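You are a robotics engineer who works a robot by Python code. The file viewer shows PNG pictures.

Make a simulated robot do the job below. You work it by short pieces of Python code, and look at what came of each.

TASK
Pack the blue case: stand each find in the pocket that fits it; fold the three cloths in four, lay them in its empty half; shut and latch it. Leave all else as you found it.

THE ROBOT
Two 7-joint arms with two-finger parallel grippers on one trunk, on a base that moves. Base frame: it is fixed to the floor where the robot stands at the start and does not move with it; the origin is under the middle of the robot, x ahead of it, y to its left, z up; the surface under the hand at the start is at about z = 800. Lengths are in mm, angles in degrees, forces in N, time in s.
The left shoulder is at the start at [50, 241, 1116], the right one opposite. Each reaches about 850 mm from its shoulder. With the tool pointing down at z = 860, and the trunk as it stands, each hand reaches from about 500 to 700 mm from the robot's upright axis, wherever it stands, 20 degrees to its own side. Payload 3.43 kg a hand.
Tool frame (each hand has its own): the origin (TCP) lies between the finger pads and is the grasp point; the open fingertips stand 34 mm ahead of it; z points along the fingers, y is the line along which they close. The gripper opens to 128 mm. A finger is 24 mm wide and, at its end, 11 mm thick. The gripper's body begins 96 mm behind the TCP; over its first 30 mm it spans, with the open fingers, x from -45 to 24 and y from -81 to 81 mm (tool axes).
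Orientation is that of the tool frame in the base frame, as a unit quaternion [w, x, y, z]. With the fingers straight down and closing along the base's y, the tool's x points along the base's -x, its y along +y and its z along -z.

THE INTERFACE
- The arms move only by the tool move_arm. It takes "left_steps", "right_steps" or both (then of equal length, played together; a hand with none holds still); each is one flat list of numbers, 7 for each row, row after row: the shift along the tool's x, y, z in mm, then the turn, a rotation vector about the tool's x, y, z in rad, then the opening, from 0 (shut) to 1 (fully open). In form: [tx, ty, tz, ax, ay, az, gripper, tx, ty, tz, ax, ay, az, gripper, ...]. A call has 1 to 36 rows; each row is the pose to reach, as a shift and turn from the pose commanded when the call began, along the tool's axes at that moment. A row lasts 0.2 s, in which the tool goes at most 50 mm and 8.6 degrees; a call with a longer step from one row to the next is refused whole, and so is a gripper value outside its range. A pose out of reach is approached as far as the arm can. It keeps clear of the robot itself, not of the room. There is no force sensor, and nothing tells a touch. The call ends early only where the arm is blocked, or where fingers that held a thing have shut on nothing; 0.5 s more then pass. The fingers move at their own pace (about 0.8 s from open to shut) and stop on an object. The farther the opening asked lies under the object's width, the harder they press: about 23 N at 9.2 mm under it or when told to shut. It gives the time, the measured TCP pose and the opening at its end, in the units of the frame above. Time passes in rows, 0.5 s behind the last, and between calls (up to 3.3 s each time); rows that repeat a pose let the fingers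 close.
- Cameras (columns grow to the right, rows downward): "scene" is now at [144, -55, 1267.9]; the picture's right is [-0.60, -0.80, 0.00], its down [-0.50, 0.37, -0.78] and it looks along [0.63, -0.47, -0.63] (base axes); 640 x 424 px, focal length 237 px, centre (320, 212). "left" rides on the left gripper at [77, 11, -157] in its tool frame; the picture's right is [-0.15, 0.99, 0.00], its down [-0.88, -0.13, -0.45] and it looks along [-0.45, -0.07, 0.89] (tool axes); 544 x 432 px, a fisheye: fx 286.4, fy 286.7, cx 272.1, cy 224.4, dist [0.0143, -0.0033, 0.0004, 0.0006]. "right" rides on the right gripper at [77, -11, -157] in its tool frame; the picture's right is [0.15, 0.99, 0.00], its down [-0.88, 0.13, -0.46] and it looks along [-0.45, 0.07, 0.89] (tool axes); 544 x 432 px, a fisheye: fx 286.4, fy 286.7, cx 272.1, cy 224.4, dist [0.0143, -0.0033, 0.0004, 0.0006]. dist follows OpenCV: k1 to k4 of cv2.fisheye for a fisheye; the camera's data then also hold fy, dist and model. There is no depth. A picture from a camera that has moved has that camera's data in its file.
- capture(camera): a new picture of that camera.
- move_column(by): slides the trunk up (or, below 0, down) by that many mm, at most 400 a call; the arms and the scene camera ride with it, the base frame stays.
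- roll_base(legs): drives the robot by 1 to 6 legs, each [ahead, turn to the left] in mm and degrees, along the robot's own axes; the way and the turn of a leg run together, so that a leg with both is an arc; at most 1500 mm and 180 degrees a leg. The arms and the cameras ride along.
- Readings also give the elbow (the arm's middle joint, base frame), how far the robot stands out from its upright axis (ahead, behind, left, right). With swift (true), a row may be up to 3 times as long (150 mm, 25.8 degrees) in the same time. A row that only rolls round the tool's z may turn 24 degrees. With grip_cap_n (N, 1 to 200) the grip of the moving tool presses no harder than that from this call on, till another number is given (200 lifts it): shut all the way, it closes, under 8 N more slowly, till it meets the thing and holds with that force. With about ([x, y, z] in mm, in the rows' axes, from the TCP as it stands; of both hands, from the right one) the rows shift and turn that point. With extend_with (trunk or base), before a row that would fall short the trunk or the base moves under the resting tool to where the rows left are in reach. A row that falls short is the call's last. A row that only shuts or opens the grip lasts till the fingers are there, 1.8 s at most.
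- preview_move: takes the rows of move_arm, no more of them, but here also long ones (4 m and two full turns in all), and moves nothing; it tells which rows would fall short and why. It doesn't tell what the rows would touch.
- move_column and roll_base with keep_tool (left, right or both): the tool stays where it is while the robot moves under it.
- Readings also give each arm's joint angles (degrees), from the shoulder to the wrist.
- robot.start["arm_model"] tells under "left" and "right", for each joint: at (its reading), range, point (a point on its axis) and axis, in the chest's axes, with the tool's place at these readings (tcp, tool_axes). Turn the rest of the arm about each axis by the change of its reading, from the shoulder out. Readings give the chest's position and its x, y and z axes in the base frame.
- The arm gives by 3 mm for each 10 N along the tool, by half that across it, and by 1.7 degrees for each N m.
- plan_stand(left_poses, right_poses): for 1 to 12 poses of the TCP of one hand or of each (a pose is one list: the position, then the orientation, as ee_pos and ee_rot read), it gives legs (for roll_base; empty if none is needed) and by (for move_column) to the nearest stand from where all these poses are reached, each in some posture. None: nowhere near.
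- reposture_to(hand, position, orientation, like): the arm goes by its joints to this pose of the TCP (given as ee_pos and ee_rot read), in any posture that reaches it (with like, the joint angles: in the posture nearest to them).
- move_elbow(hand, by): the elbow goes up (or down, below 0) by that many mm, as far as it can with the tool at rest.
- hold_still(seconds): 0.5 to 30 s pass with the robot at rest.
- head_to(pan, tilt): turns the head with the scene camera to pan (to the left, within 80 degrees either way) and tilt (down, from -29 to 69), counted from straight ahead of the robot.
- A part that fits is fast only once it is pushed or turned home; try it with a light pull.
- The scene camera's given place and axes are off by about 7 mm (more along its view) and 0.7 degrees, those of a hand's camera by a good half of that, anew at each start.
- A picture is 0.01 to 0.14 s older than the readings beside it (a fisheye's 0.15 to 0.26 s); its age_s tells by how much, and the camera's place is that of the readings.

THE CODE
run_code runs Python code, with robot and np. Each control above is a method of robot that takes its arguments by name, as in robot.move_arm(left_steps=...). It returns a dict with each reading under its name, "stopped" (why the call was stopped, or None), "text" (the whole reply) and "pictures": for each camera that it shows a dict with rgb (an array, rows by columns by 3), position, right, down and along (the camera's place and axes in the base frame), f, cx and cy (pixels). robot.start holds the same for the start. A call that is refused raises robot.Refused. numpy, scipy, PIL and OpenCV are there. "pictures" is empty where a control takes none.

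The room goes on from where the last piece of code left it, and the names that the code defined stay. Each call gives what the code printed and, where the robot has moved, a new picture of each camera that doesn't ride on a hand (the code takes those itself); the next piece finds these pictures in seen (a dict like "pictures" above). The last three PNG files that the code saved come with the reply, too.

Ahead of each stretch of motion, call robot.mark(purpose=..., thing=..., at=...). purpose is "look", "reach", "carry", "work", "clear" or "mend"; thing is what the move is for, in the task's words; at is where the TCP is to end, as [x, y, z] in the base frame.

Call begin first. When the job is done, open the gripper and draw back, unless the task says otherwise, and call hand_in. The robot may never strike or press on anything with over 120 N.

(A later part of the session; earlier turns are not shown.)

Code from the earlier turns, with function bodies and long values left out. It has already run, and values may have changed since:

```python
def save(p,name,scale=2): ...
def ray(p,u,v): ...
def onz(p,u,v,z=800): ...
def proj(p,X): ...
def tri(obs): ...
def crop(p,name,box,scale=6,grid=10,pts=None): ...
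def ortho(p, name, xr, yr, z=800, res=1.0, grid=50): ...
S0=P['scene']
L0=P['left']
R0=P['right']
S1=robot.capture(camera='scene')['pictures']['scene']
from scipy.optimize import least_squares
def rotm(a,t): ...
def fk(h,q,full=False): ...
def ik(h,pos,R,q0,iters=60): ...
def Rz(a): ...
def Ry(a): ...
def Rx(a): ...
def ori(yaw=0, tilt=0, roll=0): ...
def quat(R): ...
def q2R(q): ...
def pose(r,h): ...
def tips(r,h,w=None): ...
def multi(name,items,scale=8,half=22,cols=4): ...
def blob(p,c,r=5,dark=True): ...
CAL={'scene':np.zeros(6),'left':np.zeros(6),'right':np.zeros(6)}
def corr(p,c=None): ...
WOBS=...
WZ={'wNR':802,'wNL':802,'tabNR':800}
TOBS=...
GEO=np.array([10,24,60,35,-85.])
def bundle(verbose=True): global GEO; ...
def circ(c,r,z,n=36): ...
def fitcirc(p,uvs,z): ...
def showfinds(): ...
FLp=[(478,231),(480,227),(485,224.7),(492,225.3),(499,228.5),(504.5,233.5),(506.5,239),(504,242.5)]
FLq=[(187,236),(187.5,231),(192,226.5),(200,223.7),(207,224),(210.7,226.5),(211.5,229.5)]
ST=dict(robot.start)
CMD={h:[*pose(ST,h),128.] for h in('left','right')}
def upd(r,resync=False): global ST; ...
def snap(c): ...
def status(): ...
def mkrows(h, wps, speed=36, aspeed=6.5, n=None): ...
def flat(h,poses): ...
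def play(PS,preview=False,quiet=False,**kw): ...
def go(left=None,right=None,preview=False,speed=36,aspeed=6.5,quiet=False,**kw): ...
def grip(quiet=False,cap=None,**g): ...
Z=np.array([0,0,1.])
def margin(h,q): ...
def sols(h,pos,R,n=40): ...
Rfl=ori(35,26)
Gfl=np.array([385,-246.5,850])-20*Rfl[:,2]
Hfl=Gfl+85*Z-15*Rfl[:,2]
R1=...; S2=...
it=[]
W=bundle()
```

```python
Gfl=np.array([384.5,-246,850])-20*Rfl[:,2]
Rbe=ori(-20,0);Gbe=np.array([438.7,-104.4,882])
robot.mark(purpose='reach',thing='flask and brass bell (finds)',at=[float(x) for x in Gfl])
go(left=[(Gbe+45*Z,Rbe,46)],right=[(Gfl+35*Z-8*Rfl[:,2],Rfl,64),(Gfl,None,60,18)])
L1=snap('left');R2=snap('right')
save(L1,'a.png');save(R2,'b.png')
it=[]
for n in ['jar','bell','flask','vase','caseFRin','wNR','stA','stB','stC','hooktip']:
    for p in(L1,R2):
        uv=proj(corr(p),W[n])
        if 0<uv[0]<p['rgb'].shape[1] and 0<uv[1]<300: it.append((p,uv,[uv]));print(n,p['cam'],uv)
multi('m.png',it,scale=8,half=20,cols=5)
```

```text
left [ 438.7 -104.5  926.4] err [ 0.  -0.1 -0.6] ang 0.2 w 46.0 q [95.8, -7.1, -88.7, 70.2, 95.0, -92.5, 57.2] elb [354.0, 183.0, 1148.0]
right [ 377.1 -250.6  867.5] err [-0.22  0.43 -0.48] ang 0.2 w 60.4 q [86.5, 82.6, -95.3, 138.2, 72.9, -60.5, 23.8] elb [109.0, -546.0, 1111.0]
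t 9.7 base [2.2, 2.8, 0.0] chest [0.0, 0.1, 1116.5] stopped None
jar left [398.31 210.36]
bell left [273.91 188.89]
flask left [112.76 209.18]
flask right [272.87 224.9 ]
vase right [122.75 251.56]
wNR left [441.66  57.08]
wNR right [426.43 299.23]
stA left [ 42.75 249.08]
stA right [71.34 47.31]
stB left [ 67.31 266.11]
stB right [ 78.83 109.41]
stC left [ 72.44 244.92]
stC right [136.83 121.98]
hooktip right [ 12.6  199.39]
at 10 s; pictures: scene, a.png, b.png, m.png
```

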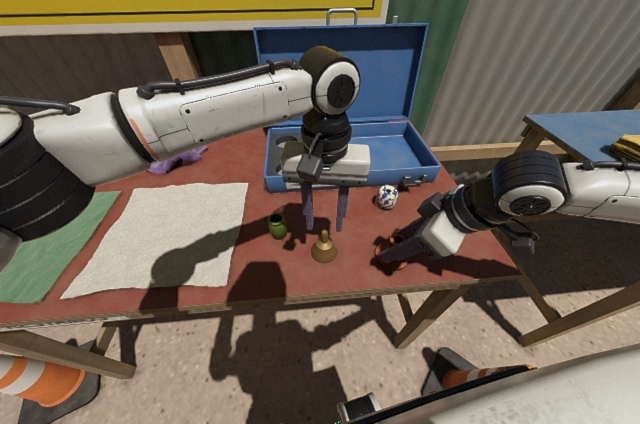

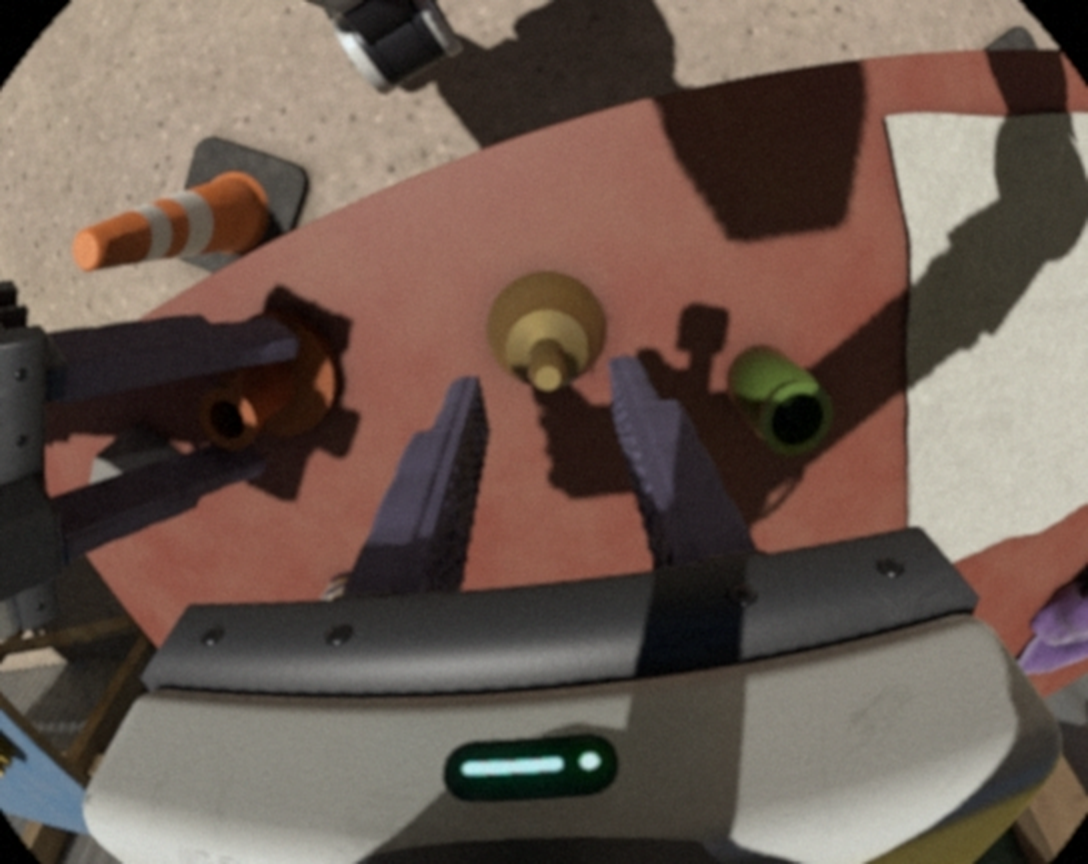

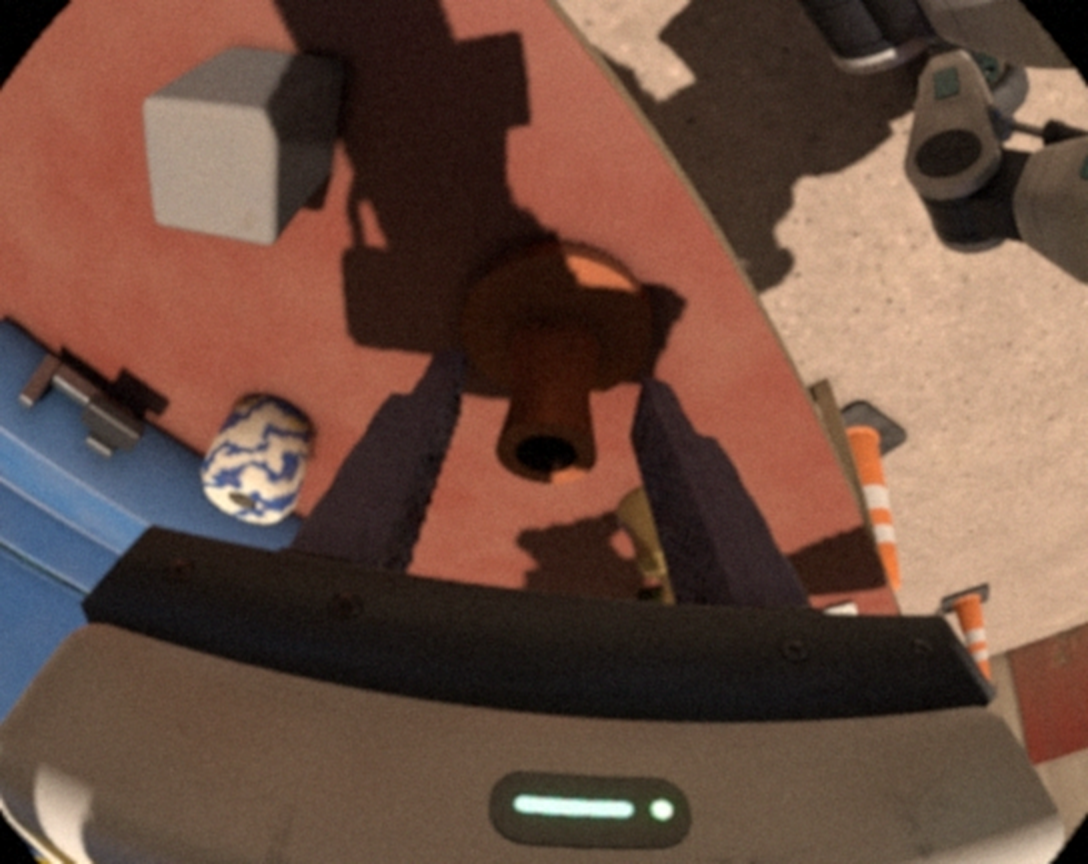

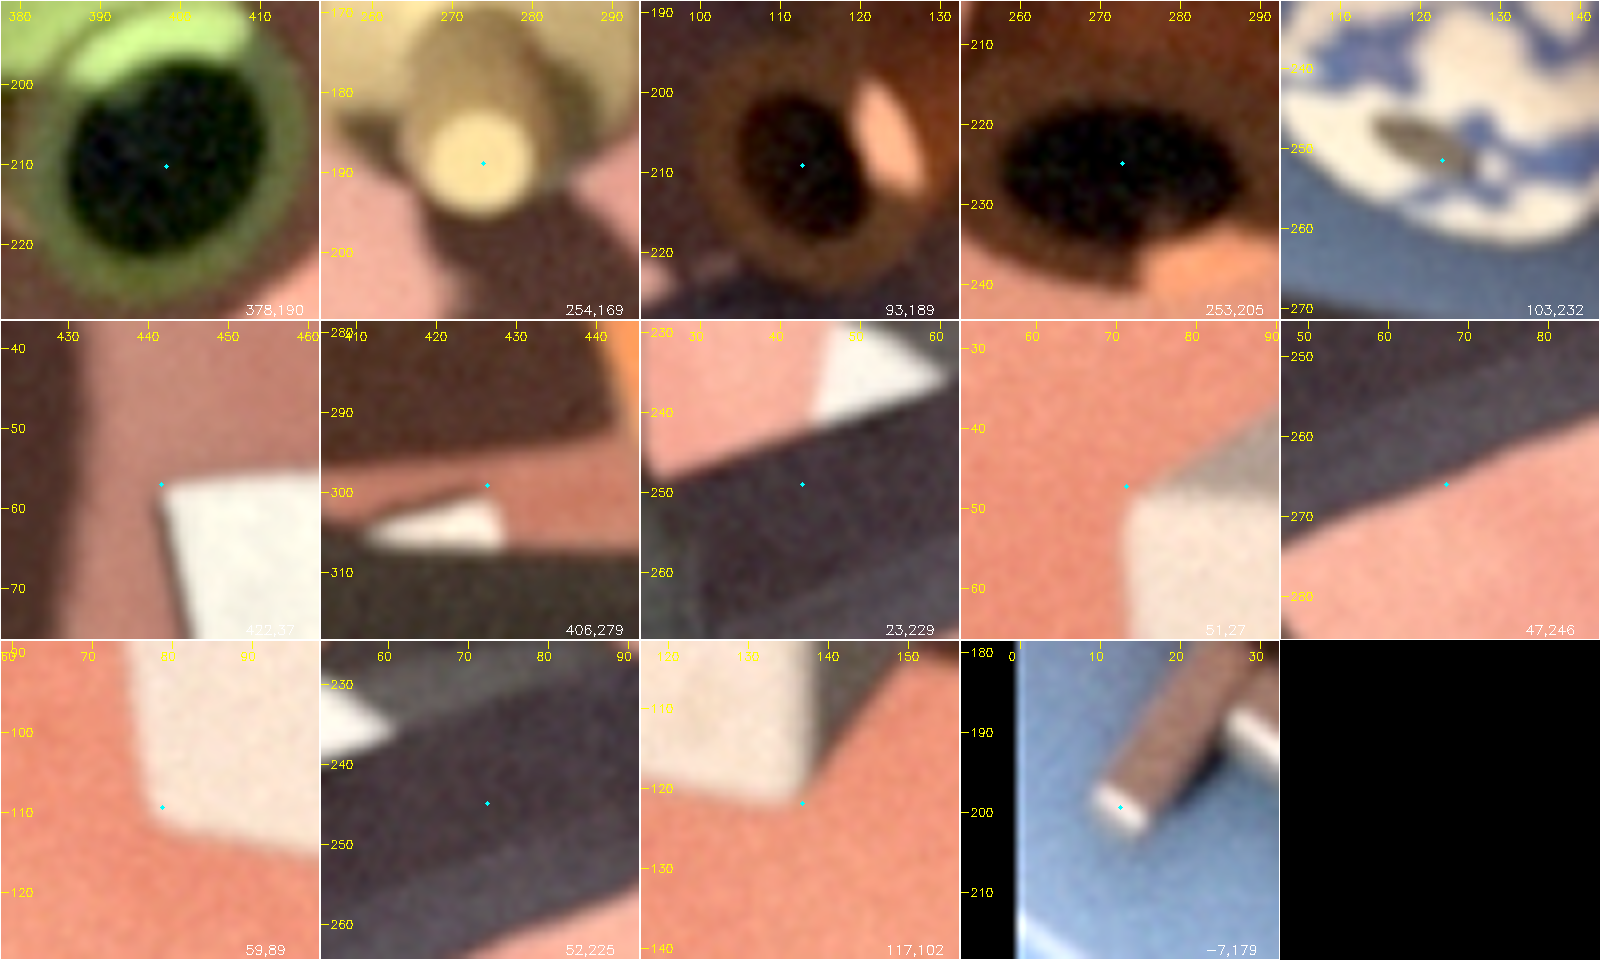

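```python
WOBS['jar']+=[(L1,398.2,209.3)];WOBS['bell']+=[(L1,273.6,188.7)];WOBS['flask']+=[(L1,113,209.4),(R2,272.5,226.2)]
WOBS['vase']+=[(R2,120.5,250)];WOBS['wNR']+=[(L1,441.8,57.2),(R2,427.5,300.8)]
WOBS['stA']+=[(R2,71.2,48.6)];WOBS['stB']+=[(R2,77.5,111.6)];WOBS['stC']+=[(R2,136.8,122.2)];WOBS['hooktip']+=[(R2,12.6,199.3)]
W=bundle(False);print(CAL,W)
Gbe=np.r_[W['bell'][:2],882]
robot.mark(purpose='reach',thing='brass bell (find)',at=[float(x) for x in Gbe])
go(left=[(Gbe,None,40,18)])
grip(left=0,right=0,cap=12)
L2=snap('left');R3=snap('right');save(L2,'a.png');save(R3,'b.png')
```

```text
{'scene': array([-0.67, -4.48, -8.28,  0.31, -0.2 ,  0.08]), 'left': array([-2.79,  1.46, -4.22, -0.18,  0.26, -0.57]), 'right': array([-1.23,  2.41,  5.21,  0.33, -0.27, -0.17])} {'wNR': array([407.14, 110.84, 805.11]), 'wNL': array([465.2 , 432.62, 802.8 ]), 'tabNR': array([ 274.33, -497.79,  798.45]), 'caseFRin': array([ 593.55, -481.89,  859.06]), 'jar': array([514.98, -12.57, 858.25]), 'bell': array([ 438.32, -104.49,  872.92]), 'flask': array([ 384.49, -245.88,  867.16]), 'vase': array([ 540.64, -305.07,  850.38]), 'stA': array([ 371.25, -400.06,  848.07]), 'stB': array([ 407.96, -382.69,  848.08]), 'stC': array([ 391.01, -346.08,  847.52]), 'hooktip': array([ 580.39, -438.  ,  841.62])}
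left [ 437.9 -104.3  881.7] err [-0.42  0.19 -0.3 ] ang 0.2 w 41.2 q [91.2, -6.8, -91.4, 71.3, 91.5, -89.0, 57.8] elb [355.0, 185.0, 1123.0]
right [ 377.1 -250.9  867.8] err [-0.22  0.13 -0.18] ang 0.2 w 60.4 q [86.5, 82.7, -95.3, 138.2, 73.0, -60.6, 23.8] elb [109.0, -546.0, 1111.0]
t 10.7 base [2.2, 2.8, 0.0] chest [0.0, -0.0, 1116.6] stopped None
left [ 437.8 -104.4  881.7] err [-0.52  0.09 -0.3 ] ang 0.2 w 15.2 q [91.2, -6.8, -91.4, 71.3, 91.5, -89.0, 57.9] elb [355.0, 185.0, 1123.0]
right [ 377.1 -250.9  867.9] err [-0.22  0.13 -0.08] ang 0.2 w 31.0 q [86.5, 82.7, -95.3, 138.2, 73.0, -60.6, 23.8] elb [109.0, -546.0, 1111.0]
t 12.6 base [2.2, 2.8, 0.0] chest [0.0, -0.0, 1116.5] stopped None
at 13 s; pictures: scene, a.png, b.png
```

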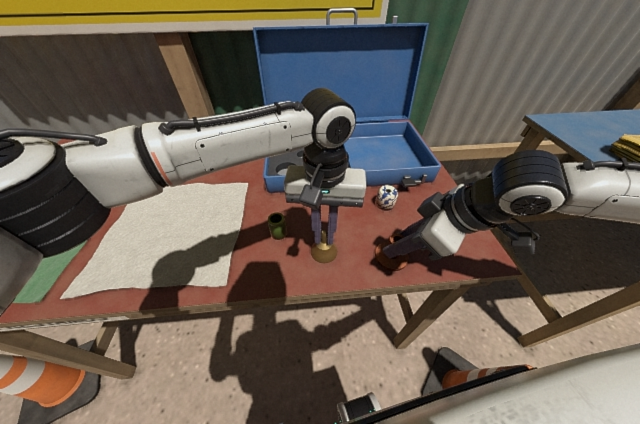

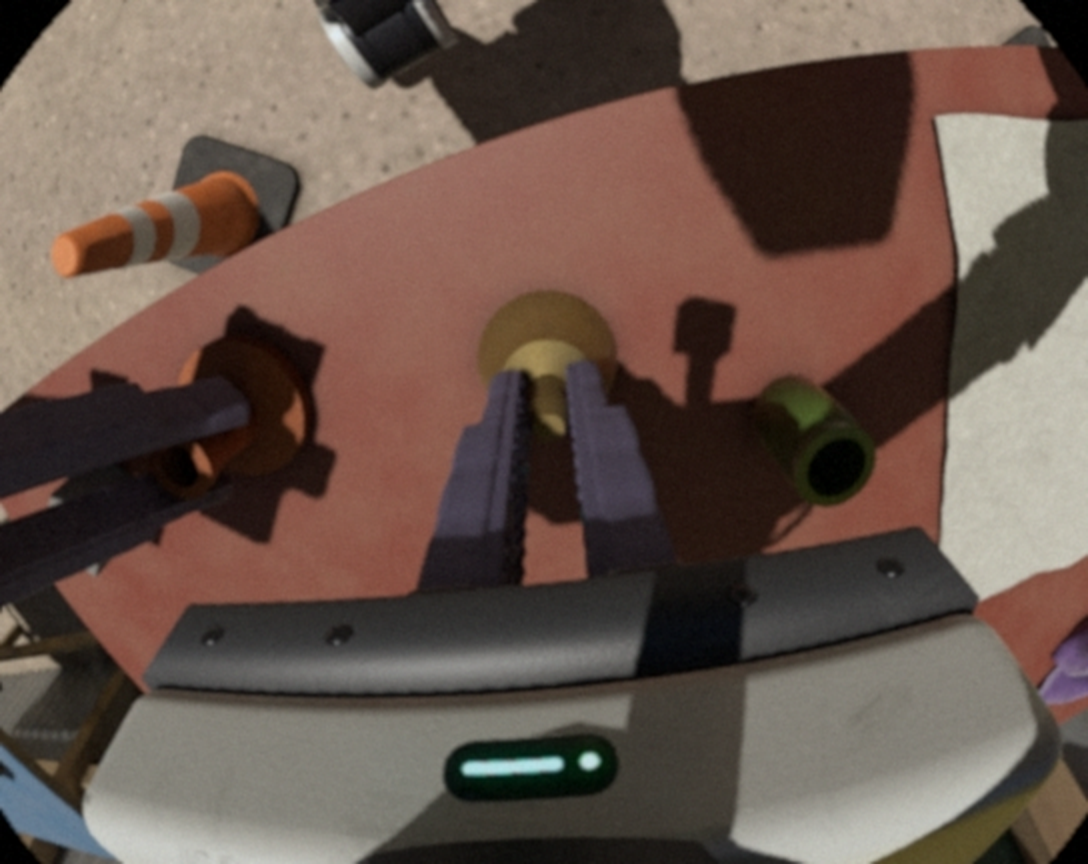

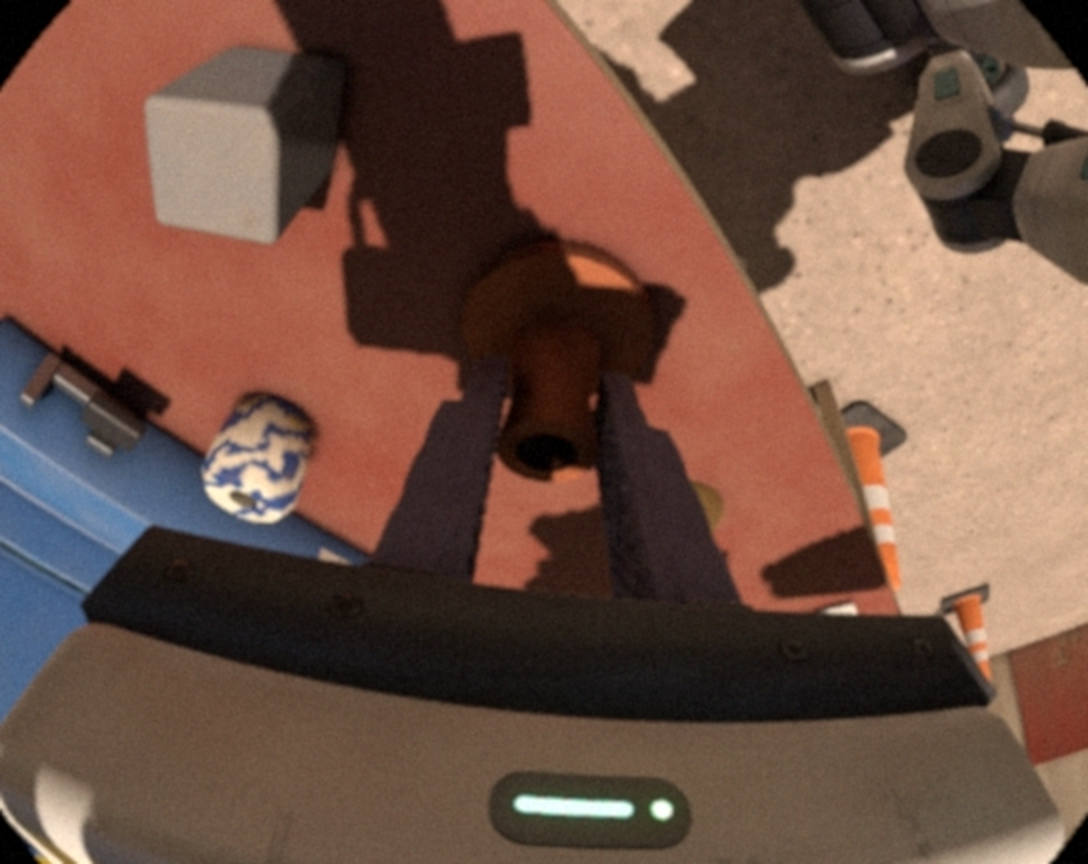

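```python
HELD={}
p,R=pose(ST,'left');HELD['left']=dict(base=R.T@(np.r_[W['bell'][:2],801]-p),up=R.T@Z)
p,R=pose(ST,'right');HELD['right']=dict(base=R.T@(np.r_[W['flask'][:2],801]-p),up=R.T@Z)
print(HELD)
robot.mark(purpose='carry',thing='flask and bell to the case',at=[620,-20,990])
go(left=[(Gbe+[0,4,60],None,0,25),(np.array([440,70,995]),ori(-15,0),0)],right=[(Gfl+[0,0,60],None,0,25),(np.array([410,-200,985]),ori(30,26),0)])
r=robot.roll_base(legs=[[175,-9.6]]);upd(r,True);print(r['text'])
S3=snap('scene');L3=snap('left');R4=snap('right');save(S3,'s.png',2.5);save(L3,'a.png');save(R4,'b.png')
```

```text
{'left': {'base': array([-0.39, -0.09, 80.7 ]), 'up': array([-0.,  0., -1.])}, 'right': {'base': array([21.24, -0.17, 64.07]), 'up': array([-0.44,  0.  , -0.9 ])}}
left [440.3  70.2 995.6] err [0.3 0.2 0.6] ang 0.3 w 15.2 q [101.2, 23.7, -83.4, 95.1, 101.6, -99.8, 58.0] elb [336.0, 347.0, 1175.0]
right [ 410.1 -200.1  985.2] err [ 0.1 -0.1  0.2] ang 0.3 w 31.0 q [104.6, 66.7, -87.8, 132.4, 89.5, -76.5, 37.3] elb [186.0, -518.0, 1153.0]
t 14.7 base [2.2, 2.8, 0.0] chest [0.1, -0.0, 1116.5] stopped None
t: 16.4
left_ee_pos: [619.2, -20.4, 994.7]
left_ee_rot: [0.0, 0.214, 0.977, 0.002]
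left_width: 15.2
left_joint angles: [101.3, 23.3, -83.6, 95.0, 101.4, -100.0, 58.3]
left_elbow: [563.0, 269.0, 1176.0]
right_ee_pos: [543.9, -280.8, 984.8]
right_ee_rot: [0.221, -0.17, 0.959, 0.041]
right_width: 31.0
right_joint angles: [104.6, 66.5, -87.8, 132.5, 89.2, -76.6, 38.0]
right_elbow: [270.0, -556.0, 1153.0]
trunk travel left (down, up): [-288.0, 113.0]
robot x, y, heading: [172.7, -12.7, -9.7]
stands out: [490.0, 280.0, 410.0, 580.0]
chest position: [173.6, -14.8, 1116.5]
chest axes: [[0.9857, -0.1686, -0.0006], [0.1686, 0.9857, 0.0001], [0.0006, -0.0002, 1.0]]
head pan, tilt: [-15.0, 48.0]
at 16 s; pictures: scene, s.png, a.png, b.png
```

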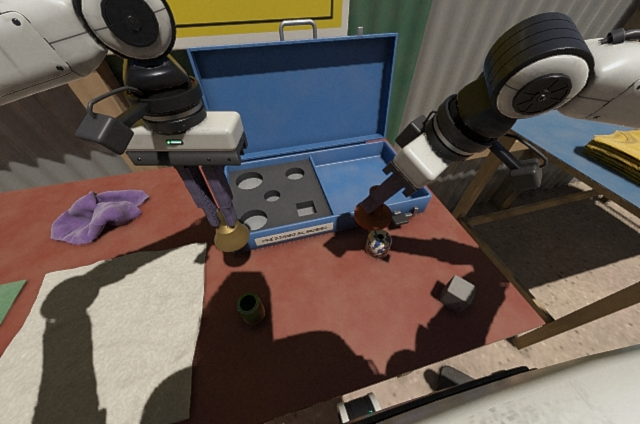

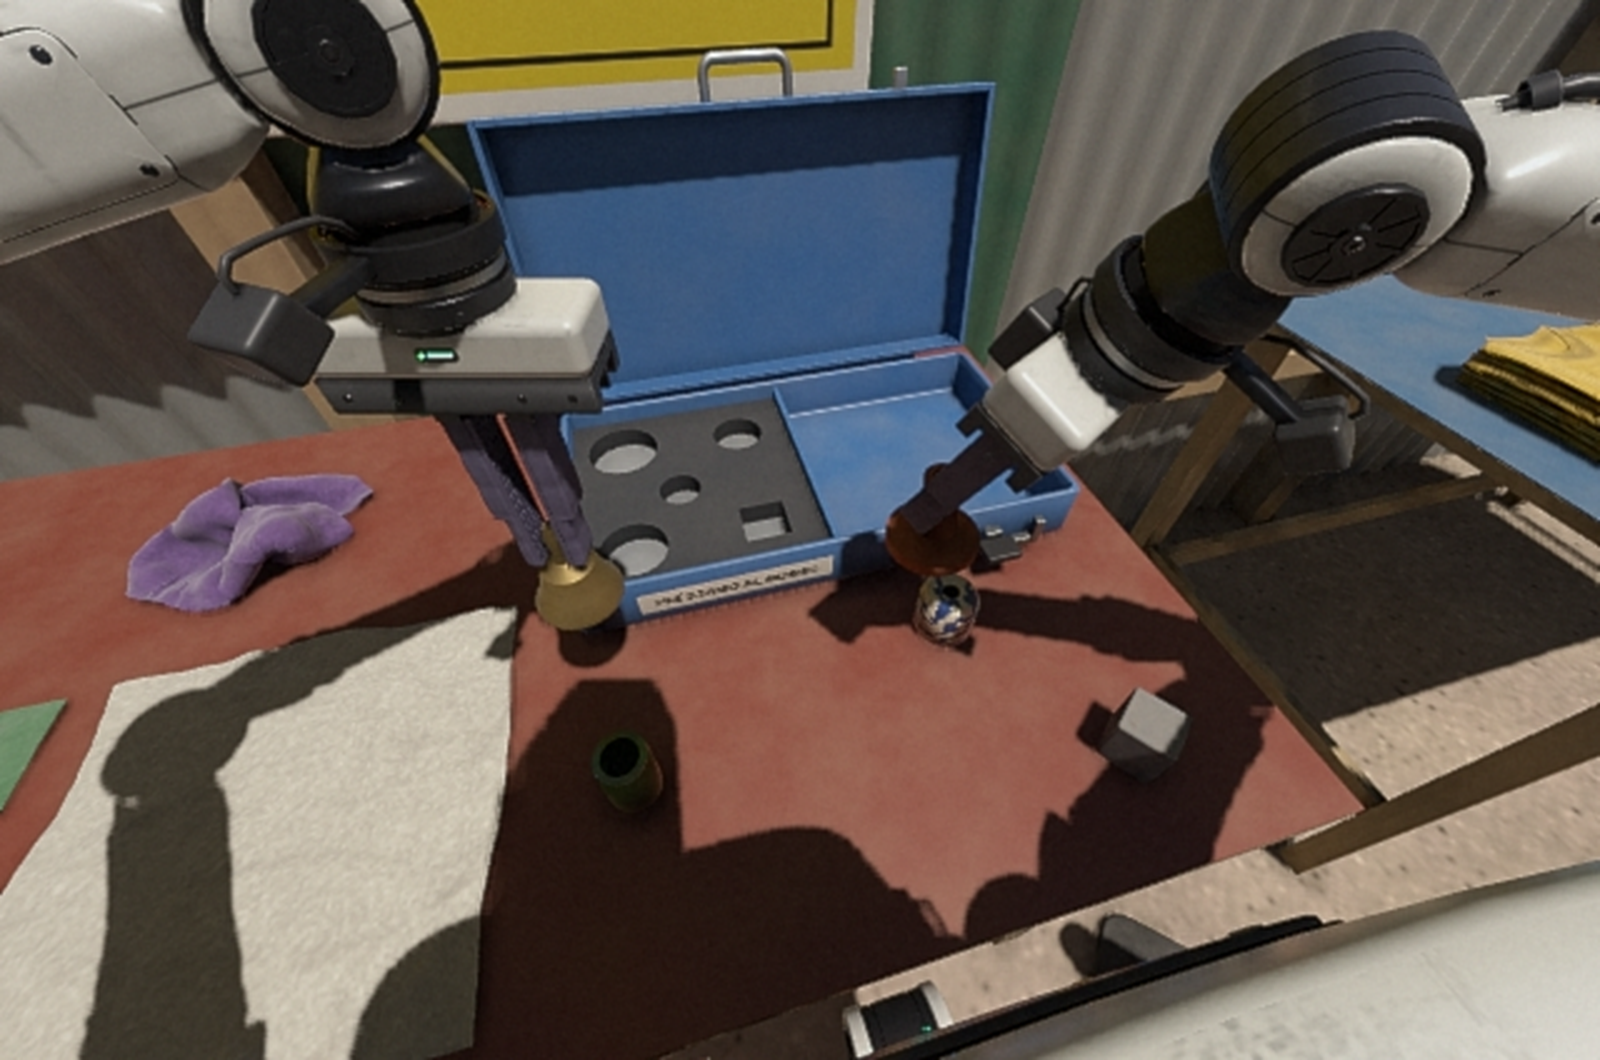

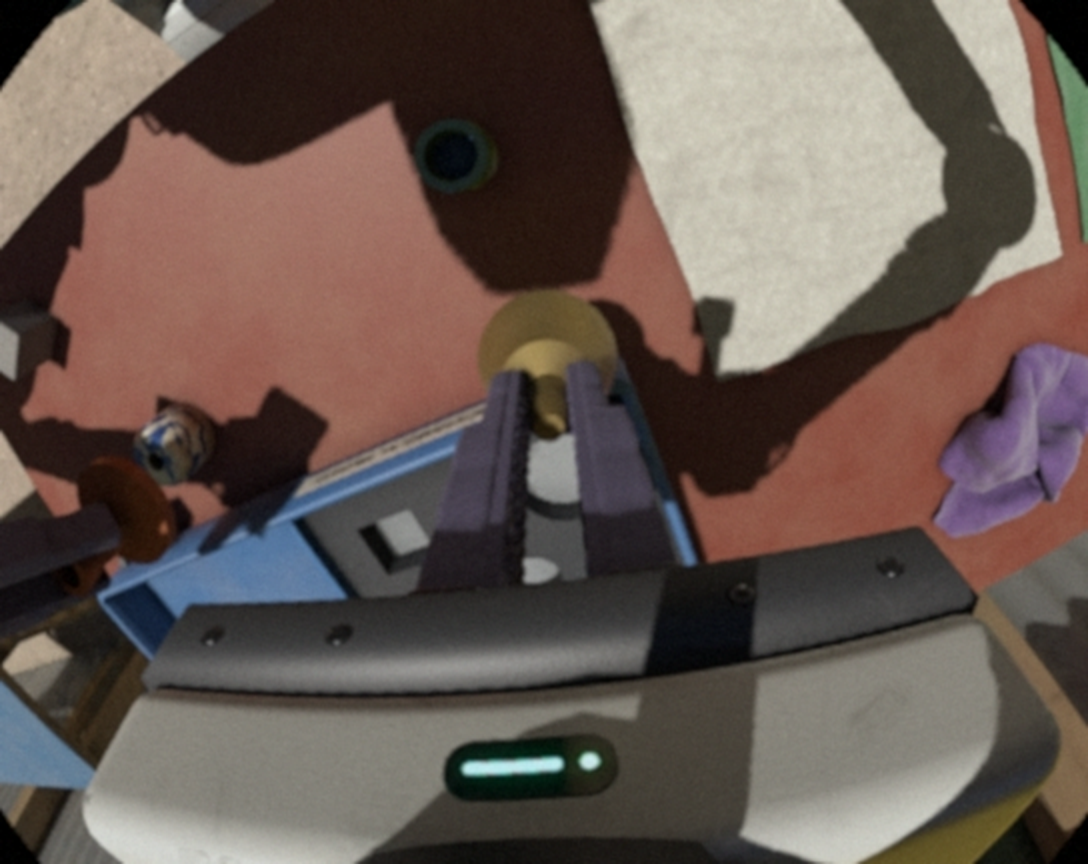

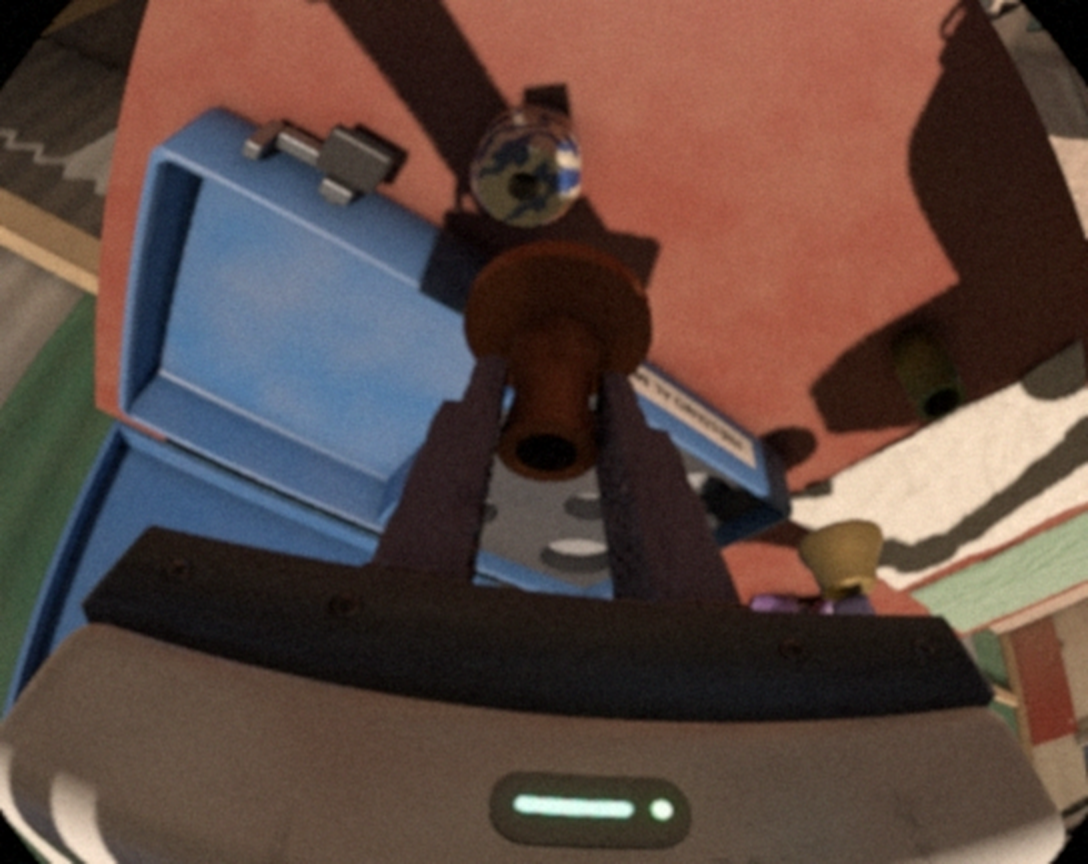

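```python
crop(S3,'c1.png',(222,150,342,240),scale=12)
it=[]
for n in ['jar','vase','caseFRin','wNR','stA','stB','stC','hooktip','tabNR']:
    for p in(S3,L3,R4):
        uv=proj(corr(p),W[n])
        if 0<uv[0]<p['rgb'].shape[1] and 0<uv[1]<(424 if p is S3 else 305): it.append((p,uv,[uv]));print(n,p['cam'],uv)
multi('m.png',it,scale=10,half=15,cols=5)
multi('m2.png',[(L3,(198,272),None),(L3,(272,258),None),(R4,(280,270),None),(S2,(334,165),None)],scale=10,half=35,cols=2)
```

```text
jar scene [247.85 301.66]
jar left [223.92  76.44]
jar right [470.76 200.37]
vase scene [380.81 235.96]
vase left [ 75.82 229.96]
vase right [261.92  91.54]
caseFRin scene [429.08 193.97]
caseFRin left [ 50.1  299.72]
caseFRin right [79.22 78.47]
wNR scene [189.28 417.54]
wNR right [540.65 168.09]
stA scene [476.85 286.92]
stB scene [454.46 273.9 ]
stB left [  6.08 189.14]
stC scene [446.37 289.45]
stC left [  8.56 167.25]
hooktip scene [416.4  207.74]
hooktip left [ 59.18 280.18]
hooktip right [125.36  71.7 ]
tabNR scene [545.  322.9]
at 16 s; pictures: c1.png, m.png, m2.png
```

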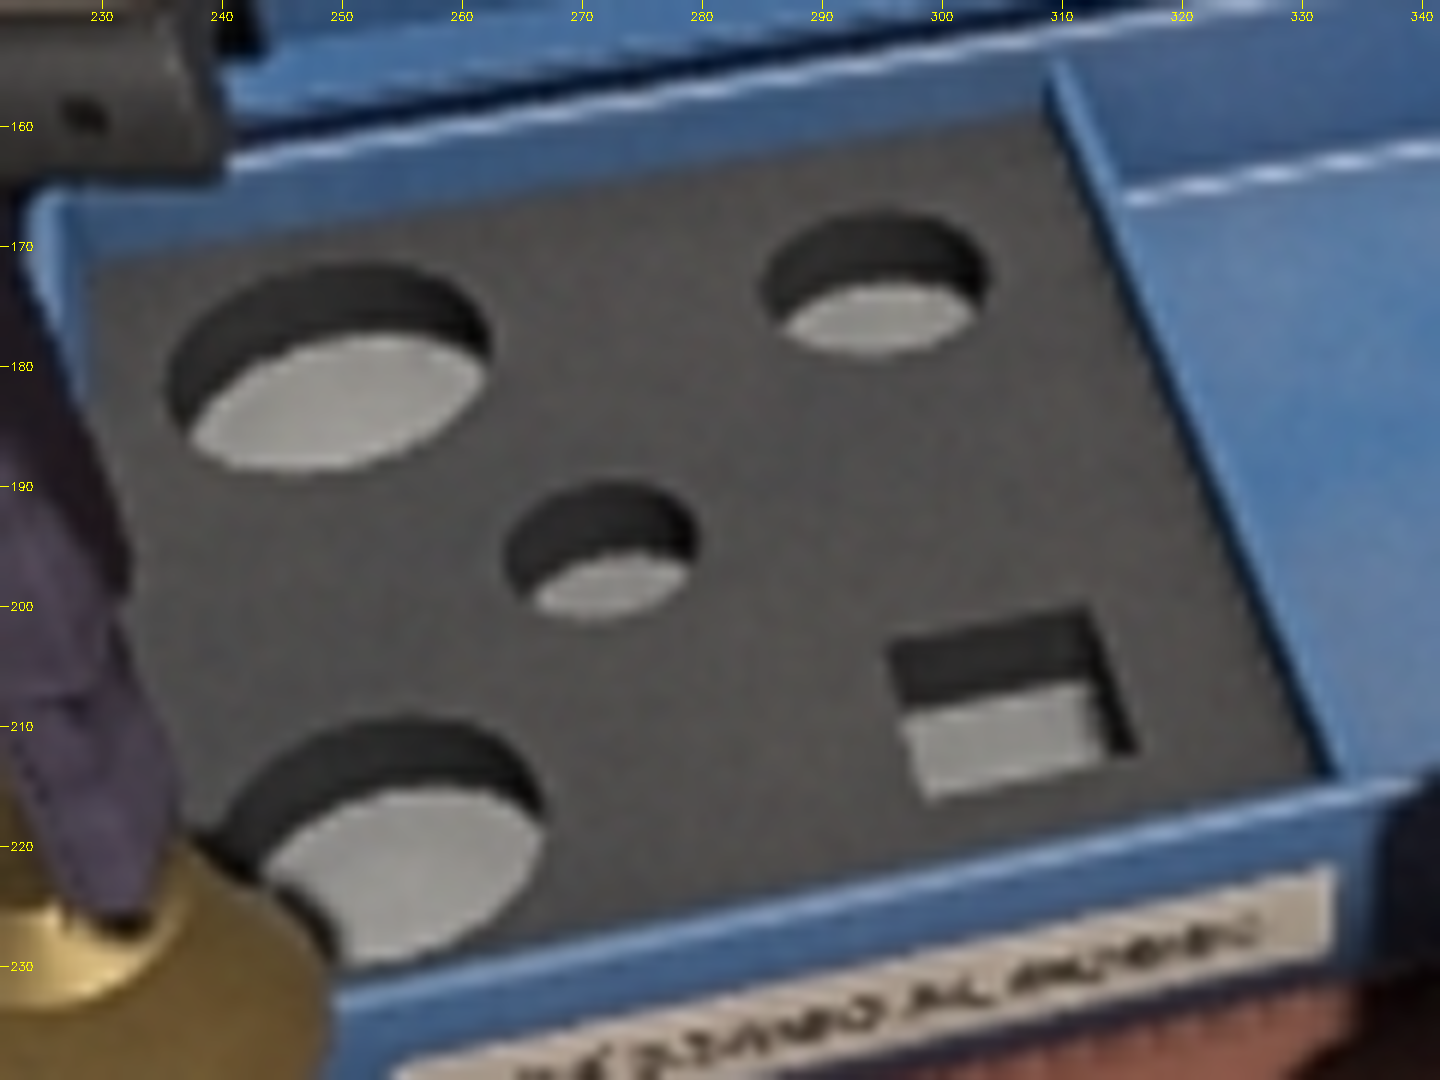

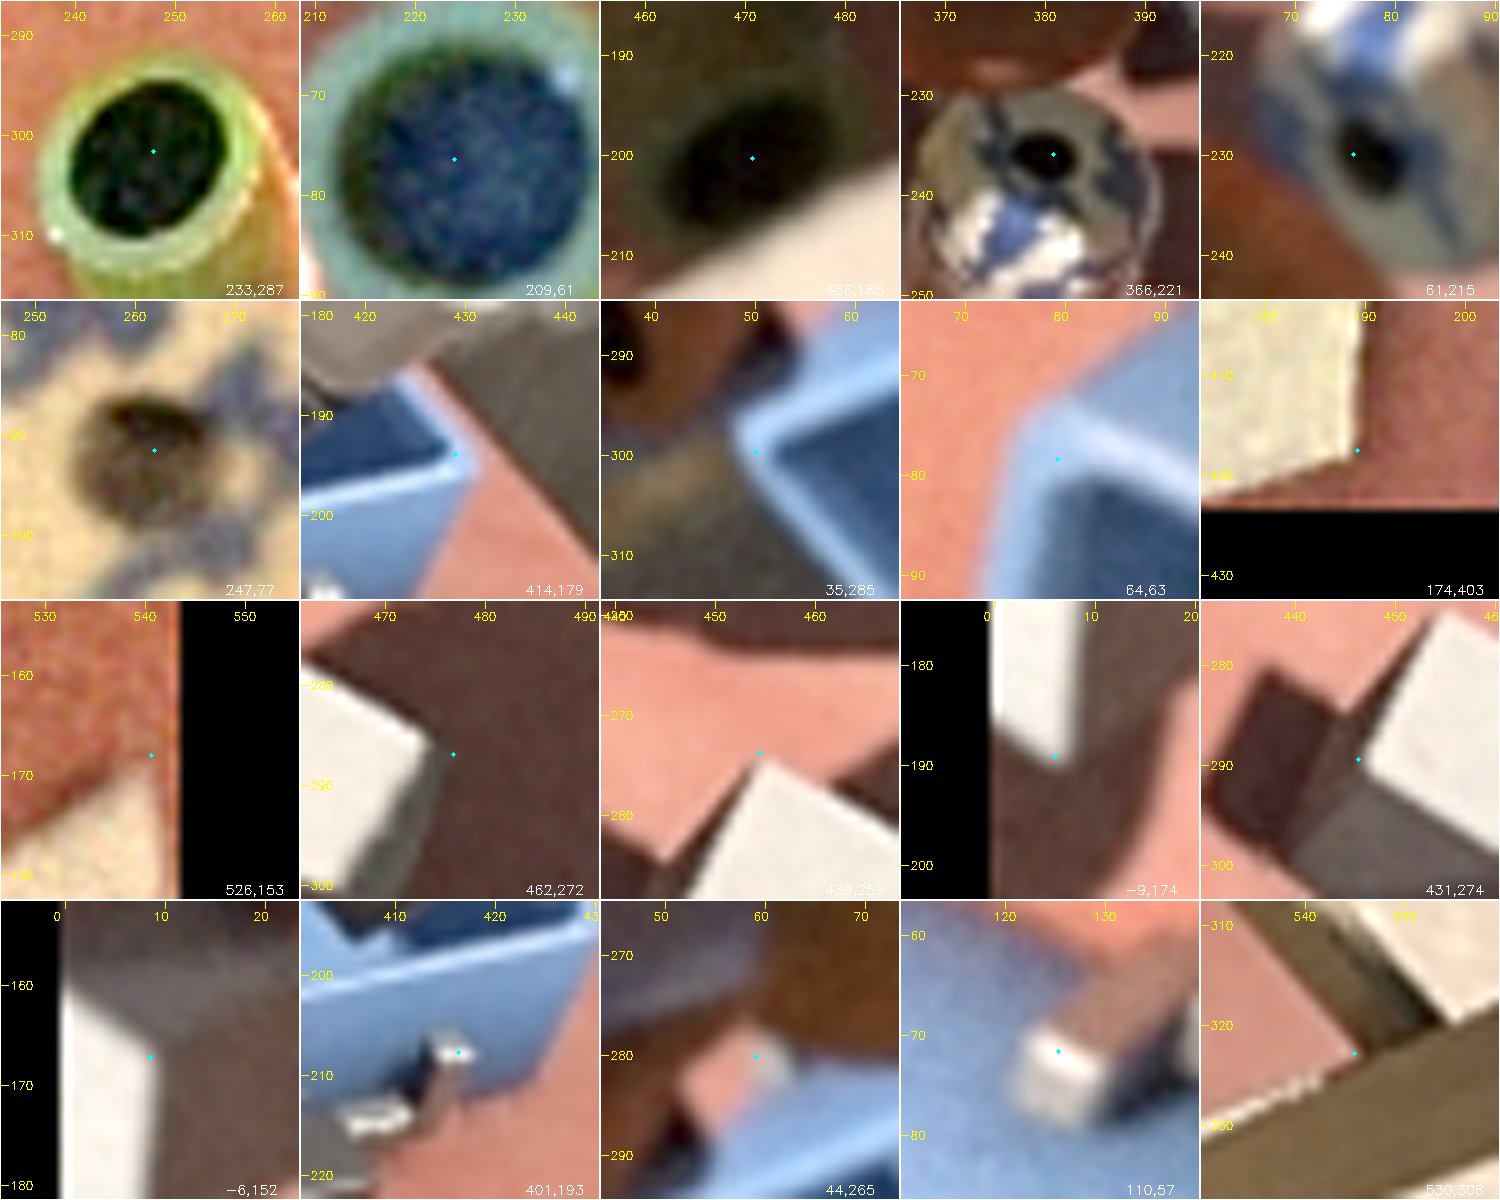

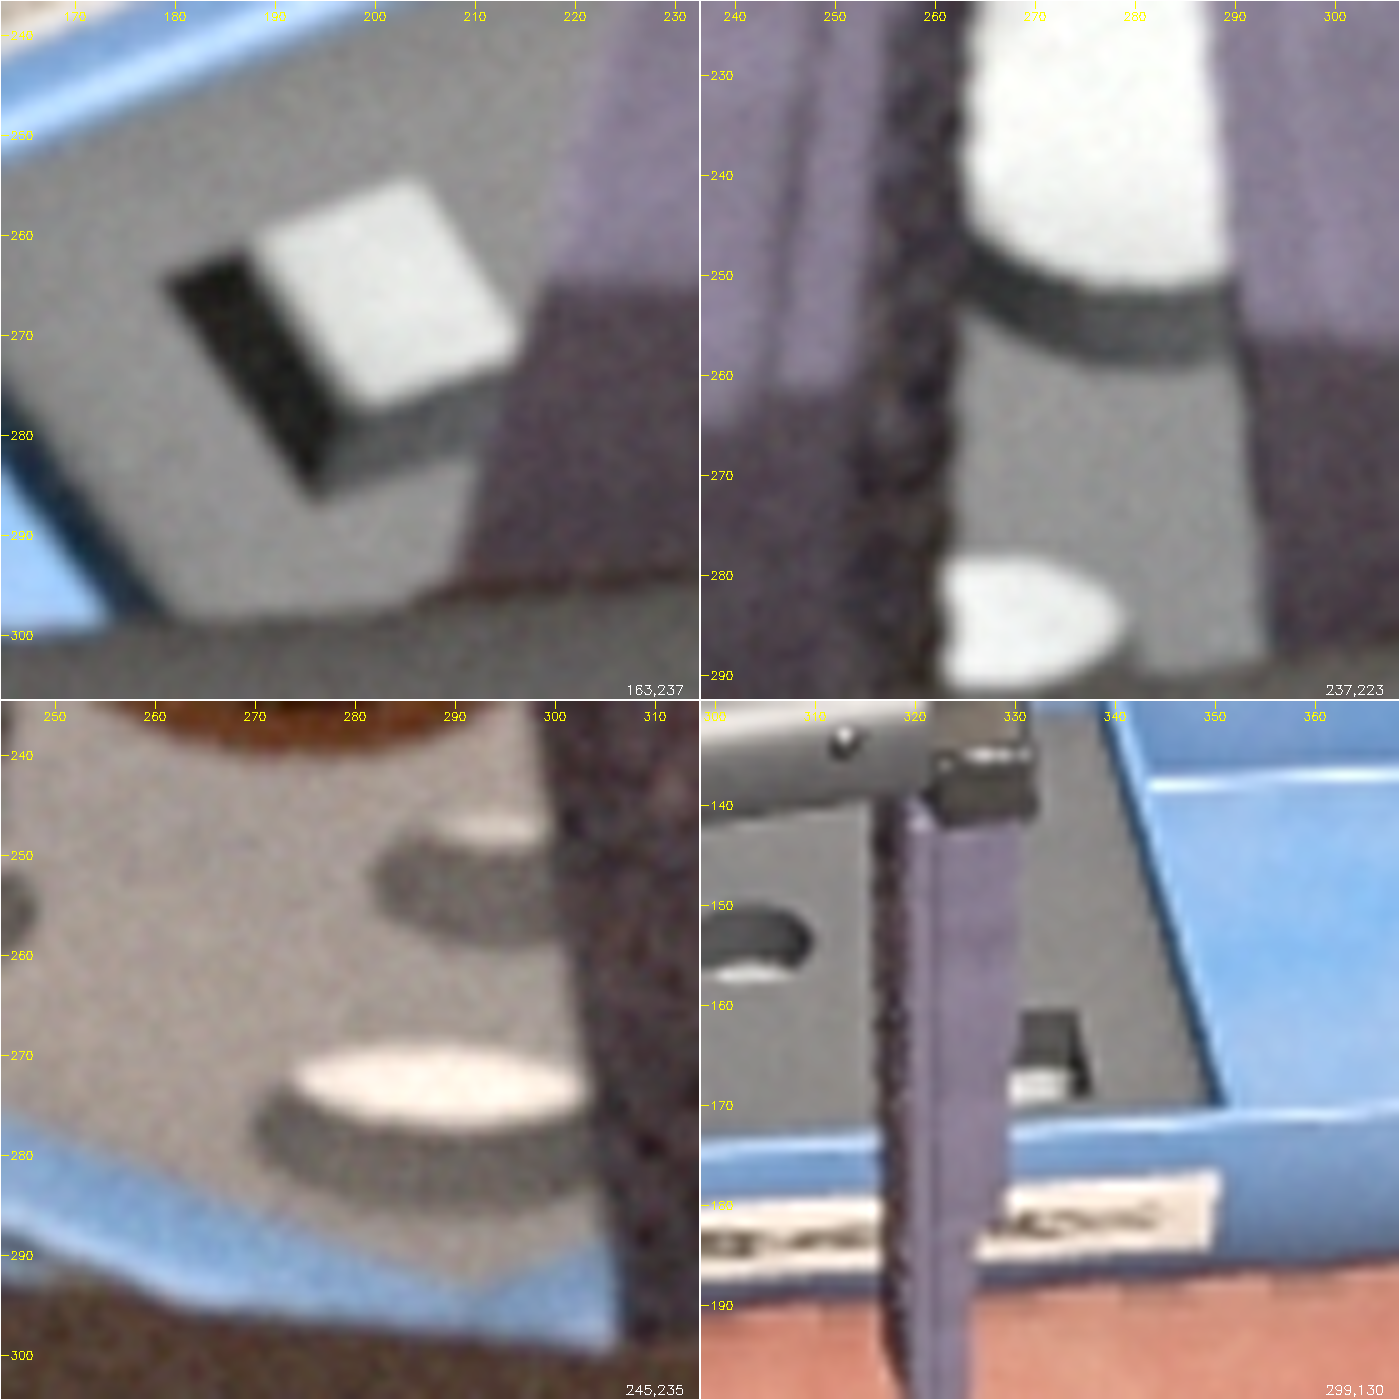

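```python
for p in(S0,S1,S2,L0,L1,L2,R0,R1,R2,R3): p['stand']=0
STAND=1
for p in(S3,L3,R4): p['stand']=1
SX={0:np.zeros(4),1:np.zeros(4)}
_corr=corr
def corr(p,c=None,sx=None):
    q=_corr(p,c);s=SX.get(p.get('stand',STAND),np.zeros(4)) if sx is None else sx
    if np.any(s):
        R=Rz(s[3]);c0=np.array([500,-100,0.]);q['position']=R@(q['position']-c0)+c0+s[:3]
        for k in('right','down','along'): q[k]=R@q[k]
    return q
WOBS['jar']+=[(S3,247.3,302.3),(L3,224.8,77.1),(R4,470.2,200.4)]
WOBS['vase']+=[(S3,379.9,236.1),(L3,77.3,230.2),(R4,261.1,93)]
WOBS['caseFRin']+=[(S3,428.7,194),(L3,51.2,299.8),(R4,79,80.8)]
WOBS['wNR']+=[(S3,188.8,418),(R4,540.3,168.7)]
WOBS['stA']+=[(S3,474.9,285.8)];WOBS['stB']+=[(S3,454.6,274.2),(L3,7.3,190.8)];WOBS['stC']+=[(S3,446.7,290),(L3,9.3,166.5)]
WOBS['tabNR']+=[(S3,546,323.3)]
WOBS['sqFL']=[(S3,298.7,216.3),(L3,203.8,254)];WOBS['sqFR']=[(S3,316.5,212.3),(L3,178.3,264.3),(S2,337.7,169)]
WOBS['sqBR']=[(S3,312.2,200),(L3,194.2,287.2),(S2,336,160.5),(S0,252.3,210.5)];WOBS['sqBL']=[(S3,295.3,203),(S1,545.7,251.7)]
FOAMP=['sqFL','sqFR','sqBR','sqBL']
PK={'BL':[830,-95,38.],'FL':[713,-68,32.],'MID':[765,-135,22.],'BR':[820,-218,27.]};ZF=[838.,816.]
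EOBS=[]
def addE(p,n,lev,l):
    for u,v in l: EOBS.append((p,n,lev,u,v))
addE(S3,'BL',0,[(235.3,182),(237.5,177.2),(243,173.2),(251,171.3),(258,172.5),(262.5,177.5),(260,183.3),(252,188),(245,188.8),(239.5,187.5)])
addE(S3,'BL',1,[(240,182.3),(246,178.8),(254,177.2),(260,178.3)])
addE(S3,'BR',0,[(284.8,174),(287.5,169.5),(295,167),(301.5,169),(304,172.8),(300,177.8),(294,179.1),(288.5,178.2)])
addE(S3,'BR',1,[(290,174),(295,172.9),(300,173.4)])
addE(S3,'MID',0,[(263.4,196),(266,191.7),(272.5,189.5),(277.5,191),(279.8,195),(276.5,199.8),(271,201.2),(266.8,200.3)])
addE(S3,'MID',1,[(269,196.8),(274,195.4)])
addE(S3,'FL',0,[(240.5,218.3),(245,212.8),(255,209),(262.5,211),(266.9,217),(265,223.5),(259,228.3)])
addE(S3,'FL',1,[(246,220),(252,216),(258,214.8),(264,216)])
addE(S1,'FL',0,FLp);addE(S0,'FL',0,FLq)
addE(L3,'FL',0,[(264,254),(271,257.7),(279,259.3),(288,258.5)]);addE(L3,'FL',1,[(266,247.4),(273,250.6),(281,251.5),(288,250.7)])
addE(L3,'MID',0,[(263,278.2),(269,278),(275,280.3)])
addE(R4,'BL',0,[(269.8,277.5),(273,282),(281,285.2),(290,286),(300,284.3),(297,270.2),(288,268.8),(279,270)]);addE(R4,'BL',1,[(279,275.7),(289,277.6),(298,276.4)])
addE(R4,'MID',0,[(281.5,252.3),(285,256.7),(294,259.2),(294,245.8)])
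def bundle(verbose=True):
    global GEO
    names=list(WOBS);pk=list(PK);sts=[s for s in SX if s!=STAND]
    x0=np.r_[CAL['scene'],CAL['left'],CAL['right'],GEO,ZF,np.concatenate([PK[n] for n in pk]),np.concatenate([SX[s] for s in sts])]
    n0=len(x0);x0=np.r_[x0,np.concatenate([tri([(corr(p),u,v) for p,u,v in WOBS[n]])[0] for n in names])]
    ip=25;isx=ip+3*len(pk)
    EG={}
    for p,n,lev,u,v in EOBS:
        d=ray(dict(p,right=[1,0,0],down=[0,1,0],along=[0,0,1]),u,v);EG.setdefault((id(p),n,lev),[p,n,lev,[]])[3].append(d)
    def res(x):
        C={'scene':x[:6],'left':x[6:12],'right':x[12:18]};g=x[18:23];out=[];cache={}
        S={s:x[isx+4*i:isx+4*i+4] for i,s in enumerate(sts)};S[STAND]=np.zeros(4)
        def cp(p,w=True):
            if (id(p),w) not in cache: cache[id(p),w]=corr(p,C[p['cam']],S[p.get('stand',STAND)] if w else np.zeros(4))
            return cache[id(p),w]
        for i,n in enumerate(names):
            X=x[n0+3*i:n0+3+3*i]
            for p,u,v in WOBS[n]: out+=list((proj(cp(p),X)-[u,v])/0.6)
        for p,h,k,sx,sy,u,v in TOBS:
            t,R=pose(p['st'],h);w=p['st'][h+'_width']
            X={'tip':[sx*g[0],sy*w/2,34],'so':[g[1],sy*g[2],g[4]],'si':[g[1],sy*g[3],g[4]]}[k]
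            out+=list((proj(cp(p,False),t+R@np.array(X))-[u,v])/(0.9 if k=='tip' else 0.6))
        for p,n,lev,D in EG.values():
            q=cp(p);D=np.array(D)@np.array([q['right'],q['down'],q['along']]);o=q['position'];t=(x[23+lev]-o[2])/D[:,2];X=o+D*t[:,None]
            c=x[ip+3*pk.index(n):][:3];out+=list((np.hypot(*(X[:,:2]-c[:2]).T)-c[2])/(t/p['f']*0.8))
        for i,n in enumerate(names):
            if n in WZ: out.append((x[n0+2+3*i]-WZ[n])/4)
            if n in FOAMP: out.append((x[n0+2+3*i]-x[23])/0.3)
        for s in sts: out+=list(S[s]/[5,5,0.5,0.6])
        out+=list(C['scene']/[4,4,6,.45,.45,.45])+list(C['left']/[2.5,2.5,3,.3,.3,.3])+list(C['right']/[2.5,2.5,3,.3,.3,.3])
        return np.array(out)
    s=least_squares(res,x0,loss='soft_l1',f_scale=1.5,max_nfev=25)
    x=s.x;CAL['scene'],CAL['left'],CAL['right']=x[:6],x[6:12],x[12:18];GEO=x[18:23];ZF[:]=x[23:25]
    for i,n in enumerate(pk): PK[n]=x[ip+3*i:ip+3*i+3]
    for i,k in enumerate(sts): SX[k]=x[isx+4*i:isx+4*i+4]
    W={n:x[n0+3*i:n0+3+3*i] for i,n in enumerate(names)}
    if verbose:
        print(CAL,GEO,SX);print(W);print(PK,np.array(ZF));print('rms',np.sqrt(np.mean(s.fun**2)),'max',np.abs(s.fun).max())
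    return W
W=bundle()
```

```text
{'scene': array([-0.7 , -4.44, -8.47,  0.36, -0.18,  0.1 ]), 'left': array([-2.9 ,  1.16, -4.78, -0.28,  0.29, -0.56]), 'right': array([-1.1 ,  2.19,  4.61,  0.3 , -0.3 , -0.15])} [  11.08   23.52   53.16   29.14 -104.64] {0: array([ 0.3 ,  0.43, -0.52,  0.07]), 1: array([0., 0., 0., 0.])}
{'wNR': array([407.29, 111.22, 805.09]), 'wNL': array([464.82, 432.42, 803.23]), 'tabNR': array([ 274.12, -496.29,  800.68]), 'caseFRin': array([ 595.82, -482.81,  857.99]), 'jar': array([515.66, -11.99, 857.53]), 'bell': array([ 438.63, -104.17,  872.6 ]), 'flask': array([ 384.86, -245.73,  866.7 ]), 'vase': array([ 542.35, -305.  ,  849.39]), 'stA': array([ 372.45, -400.65,  846.36]), 'stB': array([ 408.88, -383.02,  846.99]), 'stC': array([ 391.03, -346.06,  847.19]), 'hooktip': array([ 581.61, -438.27,  840.91]), 'sqFL': array([ 678.23, -168.32,  838.52]), 'sqFR': array([ 672.31, -211.58,  838.54]), 'sqBR': array([ 715.77, -219.4 ,  838.49]), 'sqBL': array([ 722.91, -176.05,  838.51])}
{'BL': array([861.53, -92.  ,  36.97]), 'FL': array([714.82, -67.83,  31.85]), 'MID': array([ 774.77, -130.74,   21.47]), 'BR': array([ 836.79, -216.33,   27.17])} [838.52 818.11]
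rms 0.7103891265611129 max 2.938346911272068
at 16 s; pictures: none, as the robot has not moved
```

```python
def heldcirc(st,h,r,dz=0,n=48,off=None):
    p,R=pose(st,h);c=p+R@(HELD[h]['base']+dz*HELD[h]['up']);u=R@HELD[h]['up']
    a=np.cross(u,[0,1,0]);a/=np.linalg.norm(a);b=np.cross(u,a);t=np.linspace(0,2*np.pi,n,endpoint=False)
    return c+r*(np.outer(np.cos(t),a)+np.outer(np.sin(t),b))
def showheld(h,pics,prof,name,half=55,scale=7,extra=None):
    it=[]
    for p in pics:
        X=np.vstack([heldcirc(p['st'],h,r,dz) for r,dz in prof]+([extra] if extra is not None else []));uv=proj(corr(p),X)
        it.append((p,uv.mean(0),uv))
    multi(name,it,scale=scale,half=half,cols=min(len(it),2))
showheld('right',[R4],[(35.5,0),(35.5,6)],'a.png',half=60,scale=10)
showheld('left',[L3],[(30.5,0)],'b.png',half=45,scale=12)
it=[]
for p,h,prof in[(S3,'right',[(35.5,0),(35.5,6)]),(L3,'right',[(35.5,0),(35.5,6)]),(S3,'left',[(30.5,0)]),(R4,'left',[(30.5,0)])]:
    uv=proj(corr(p),np.vstack([heldcirc(p['st'],h,r,dz) for r,dz in prof]));it.append((p,uv.mean(0),uv))
multi('m.png',it,scale=10,half=32,cols=2)
```

```text
at 16 s; pictures: a.png, b.png, m.png
```

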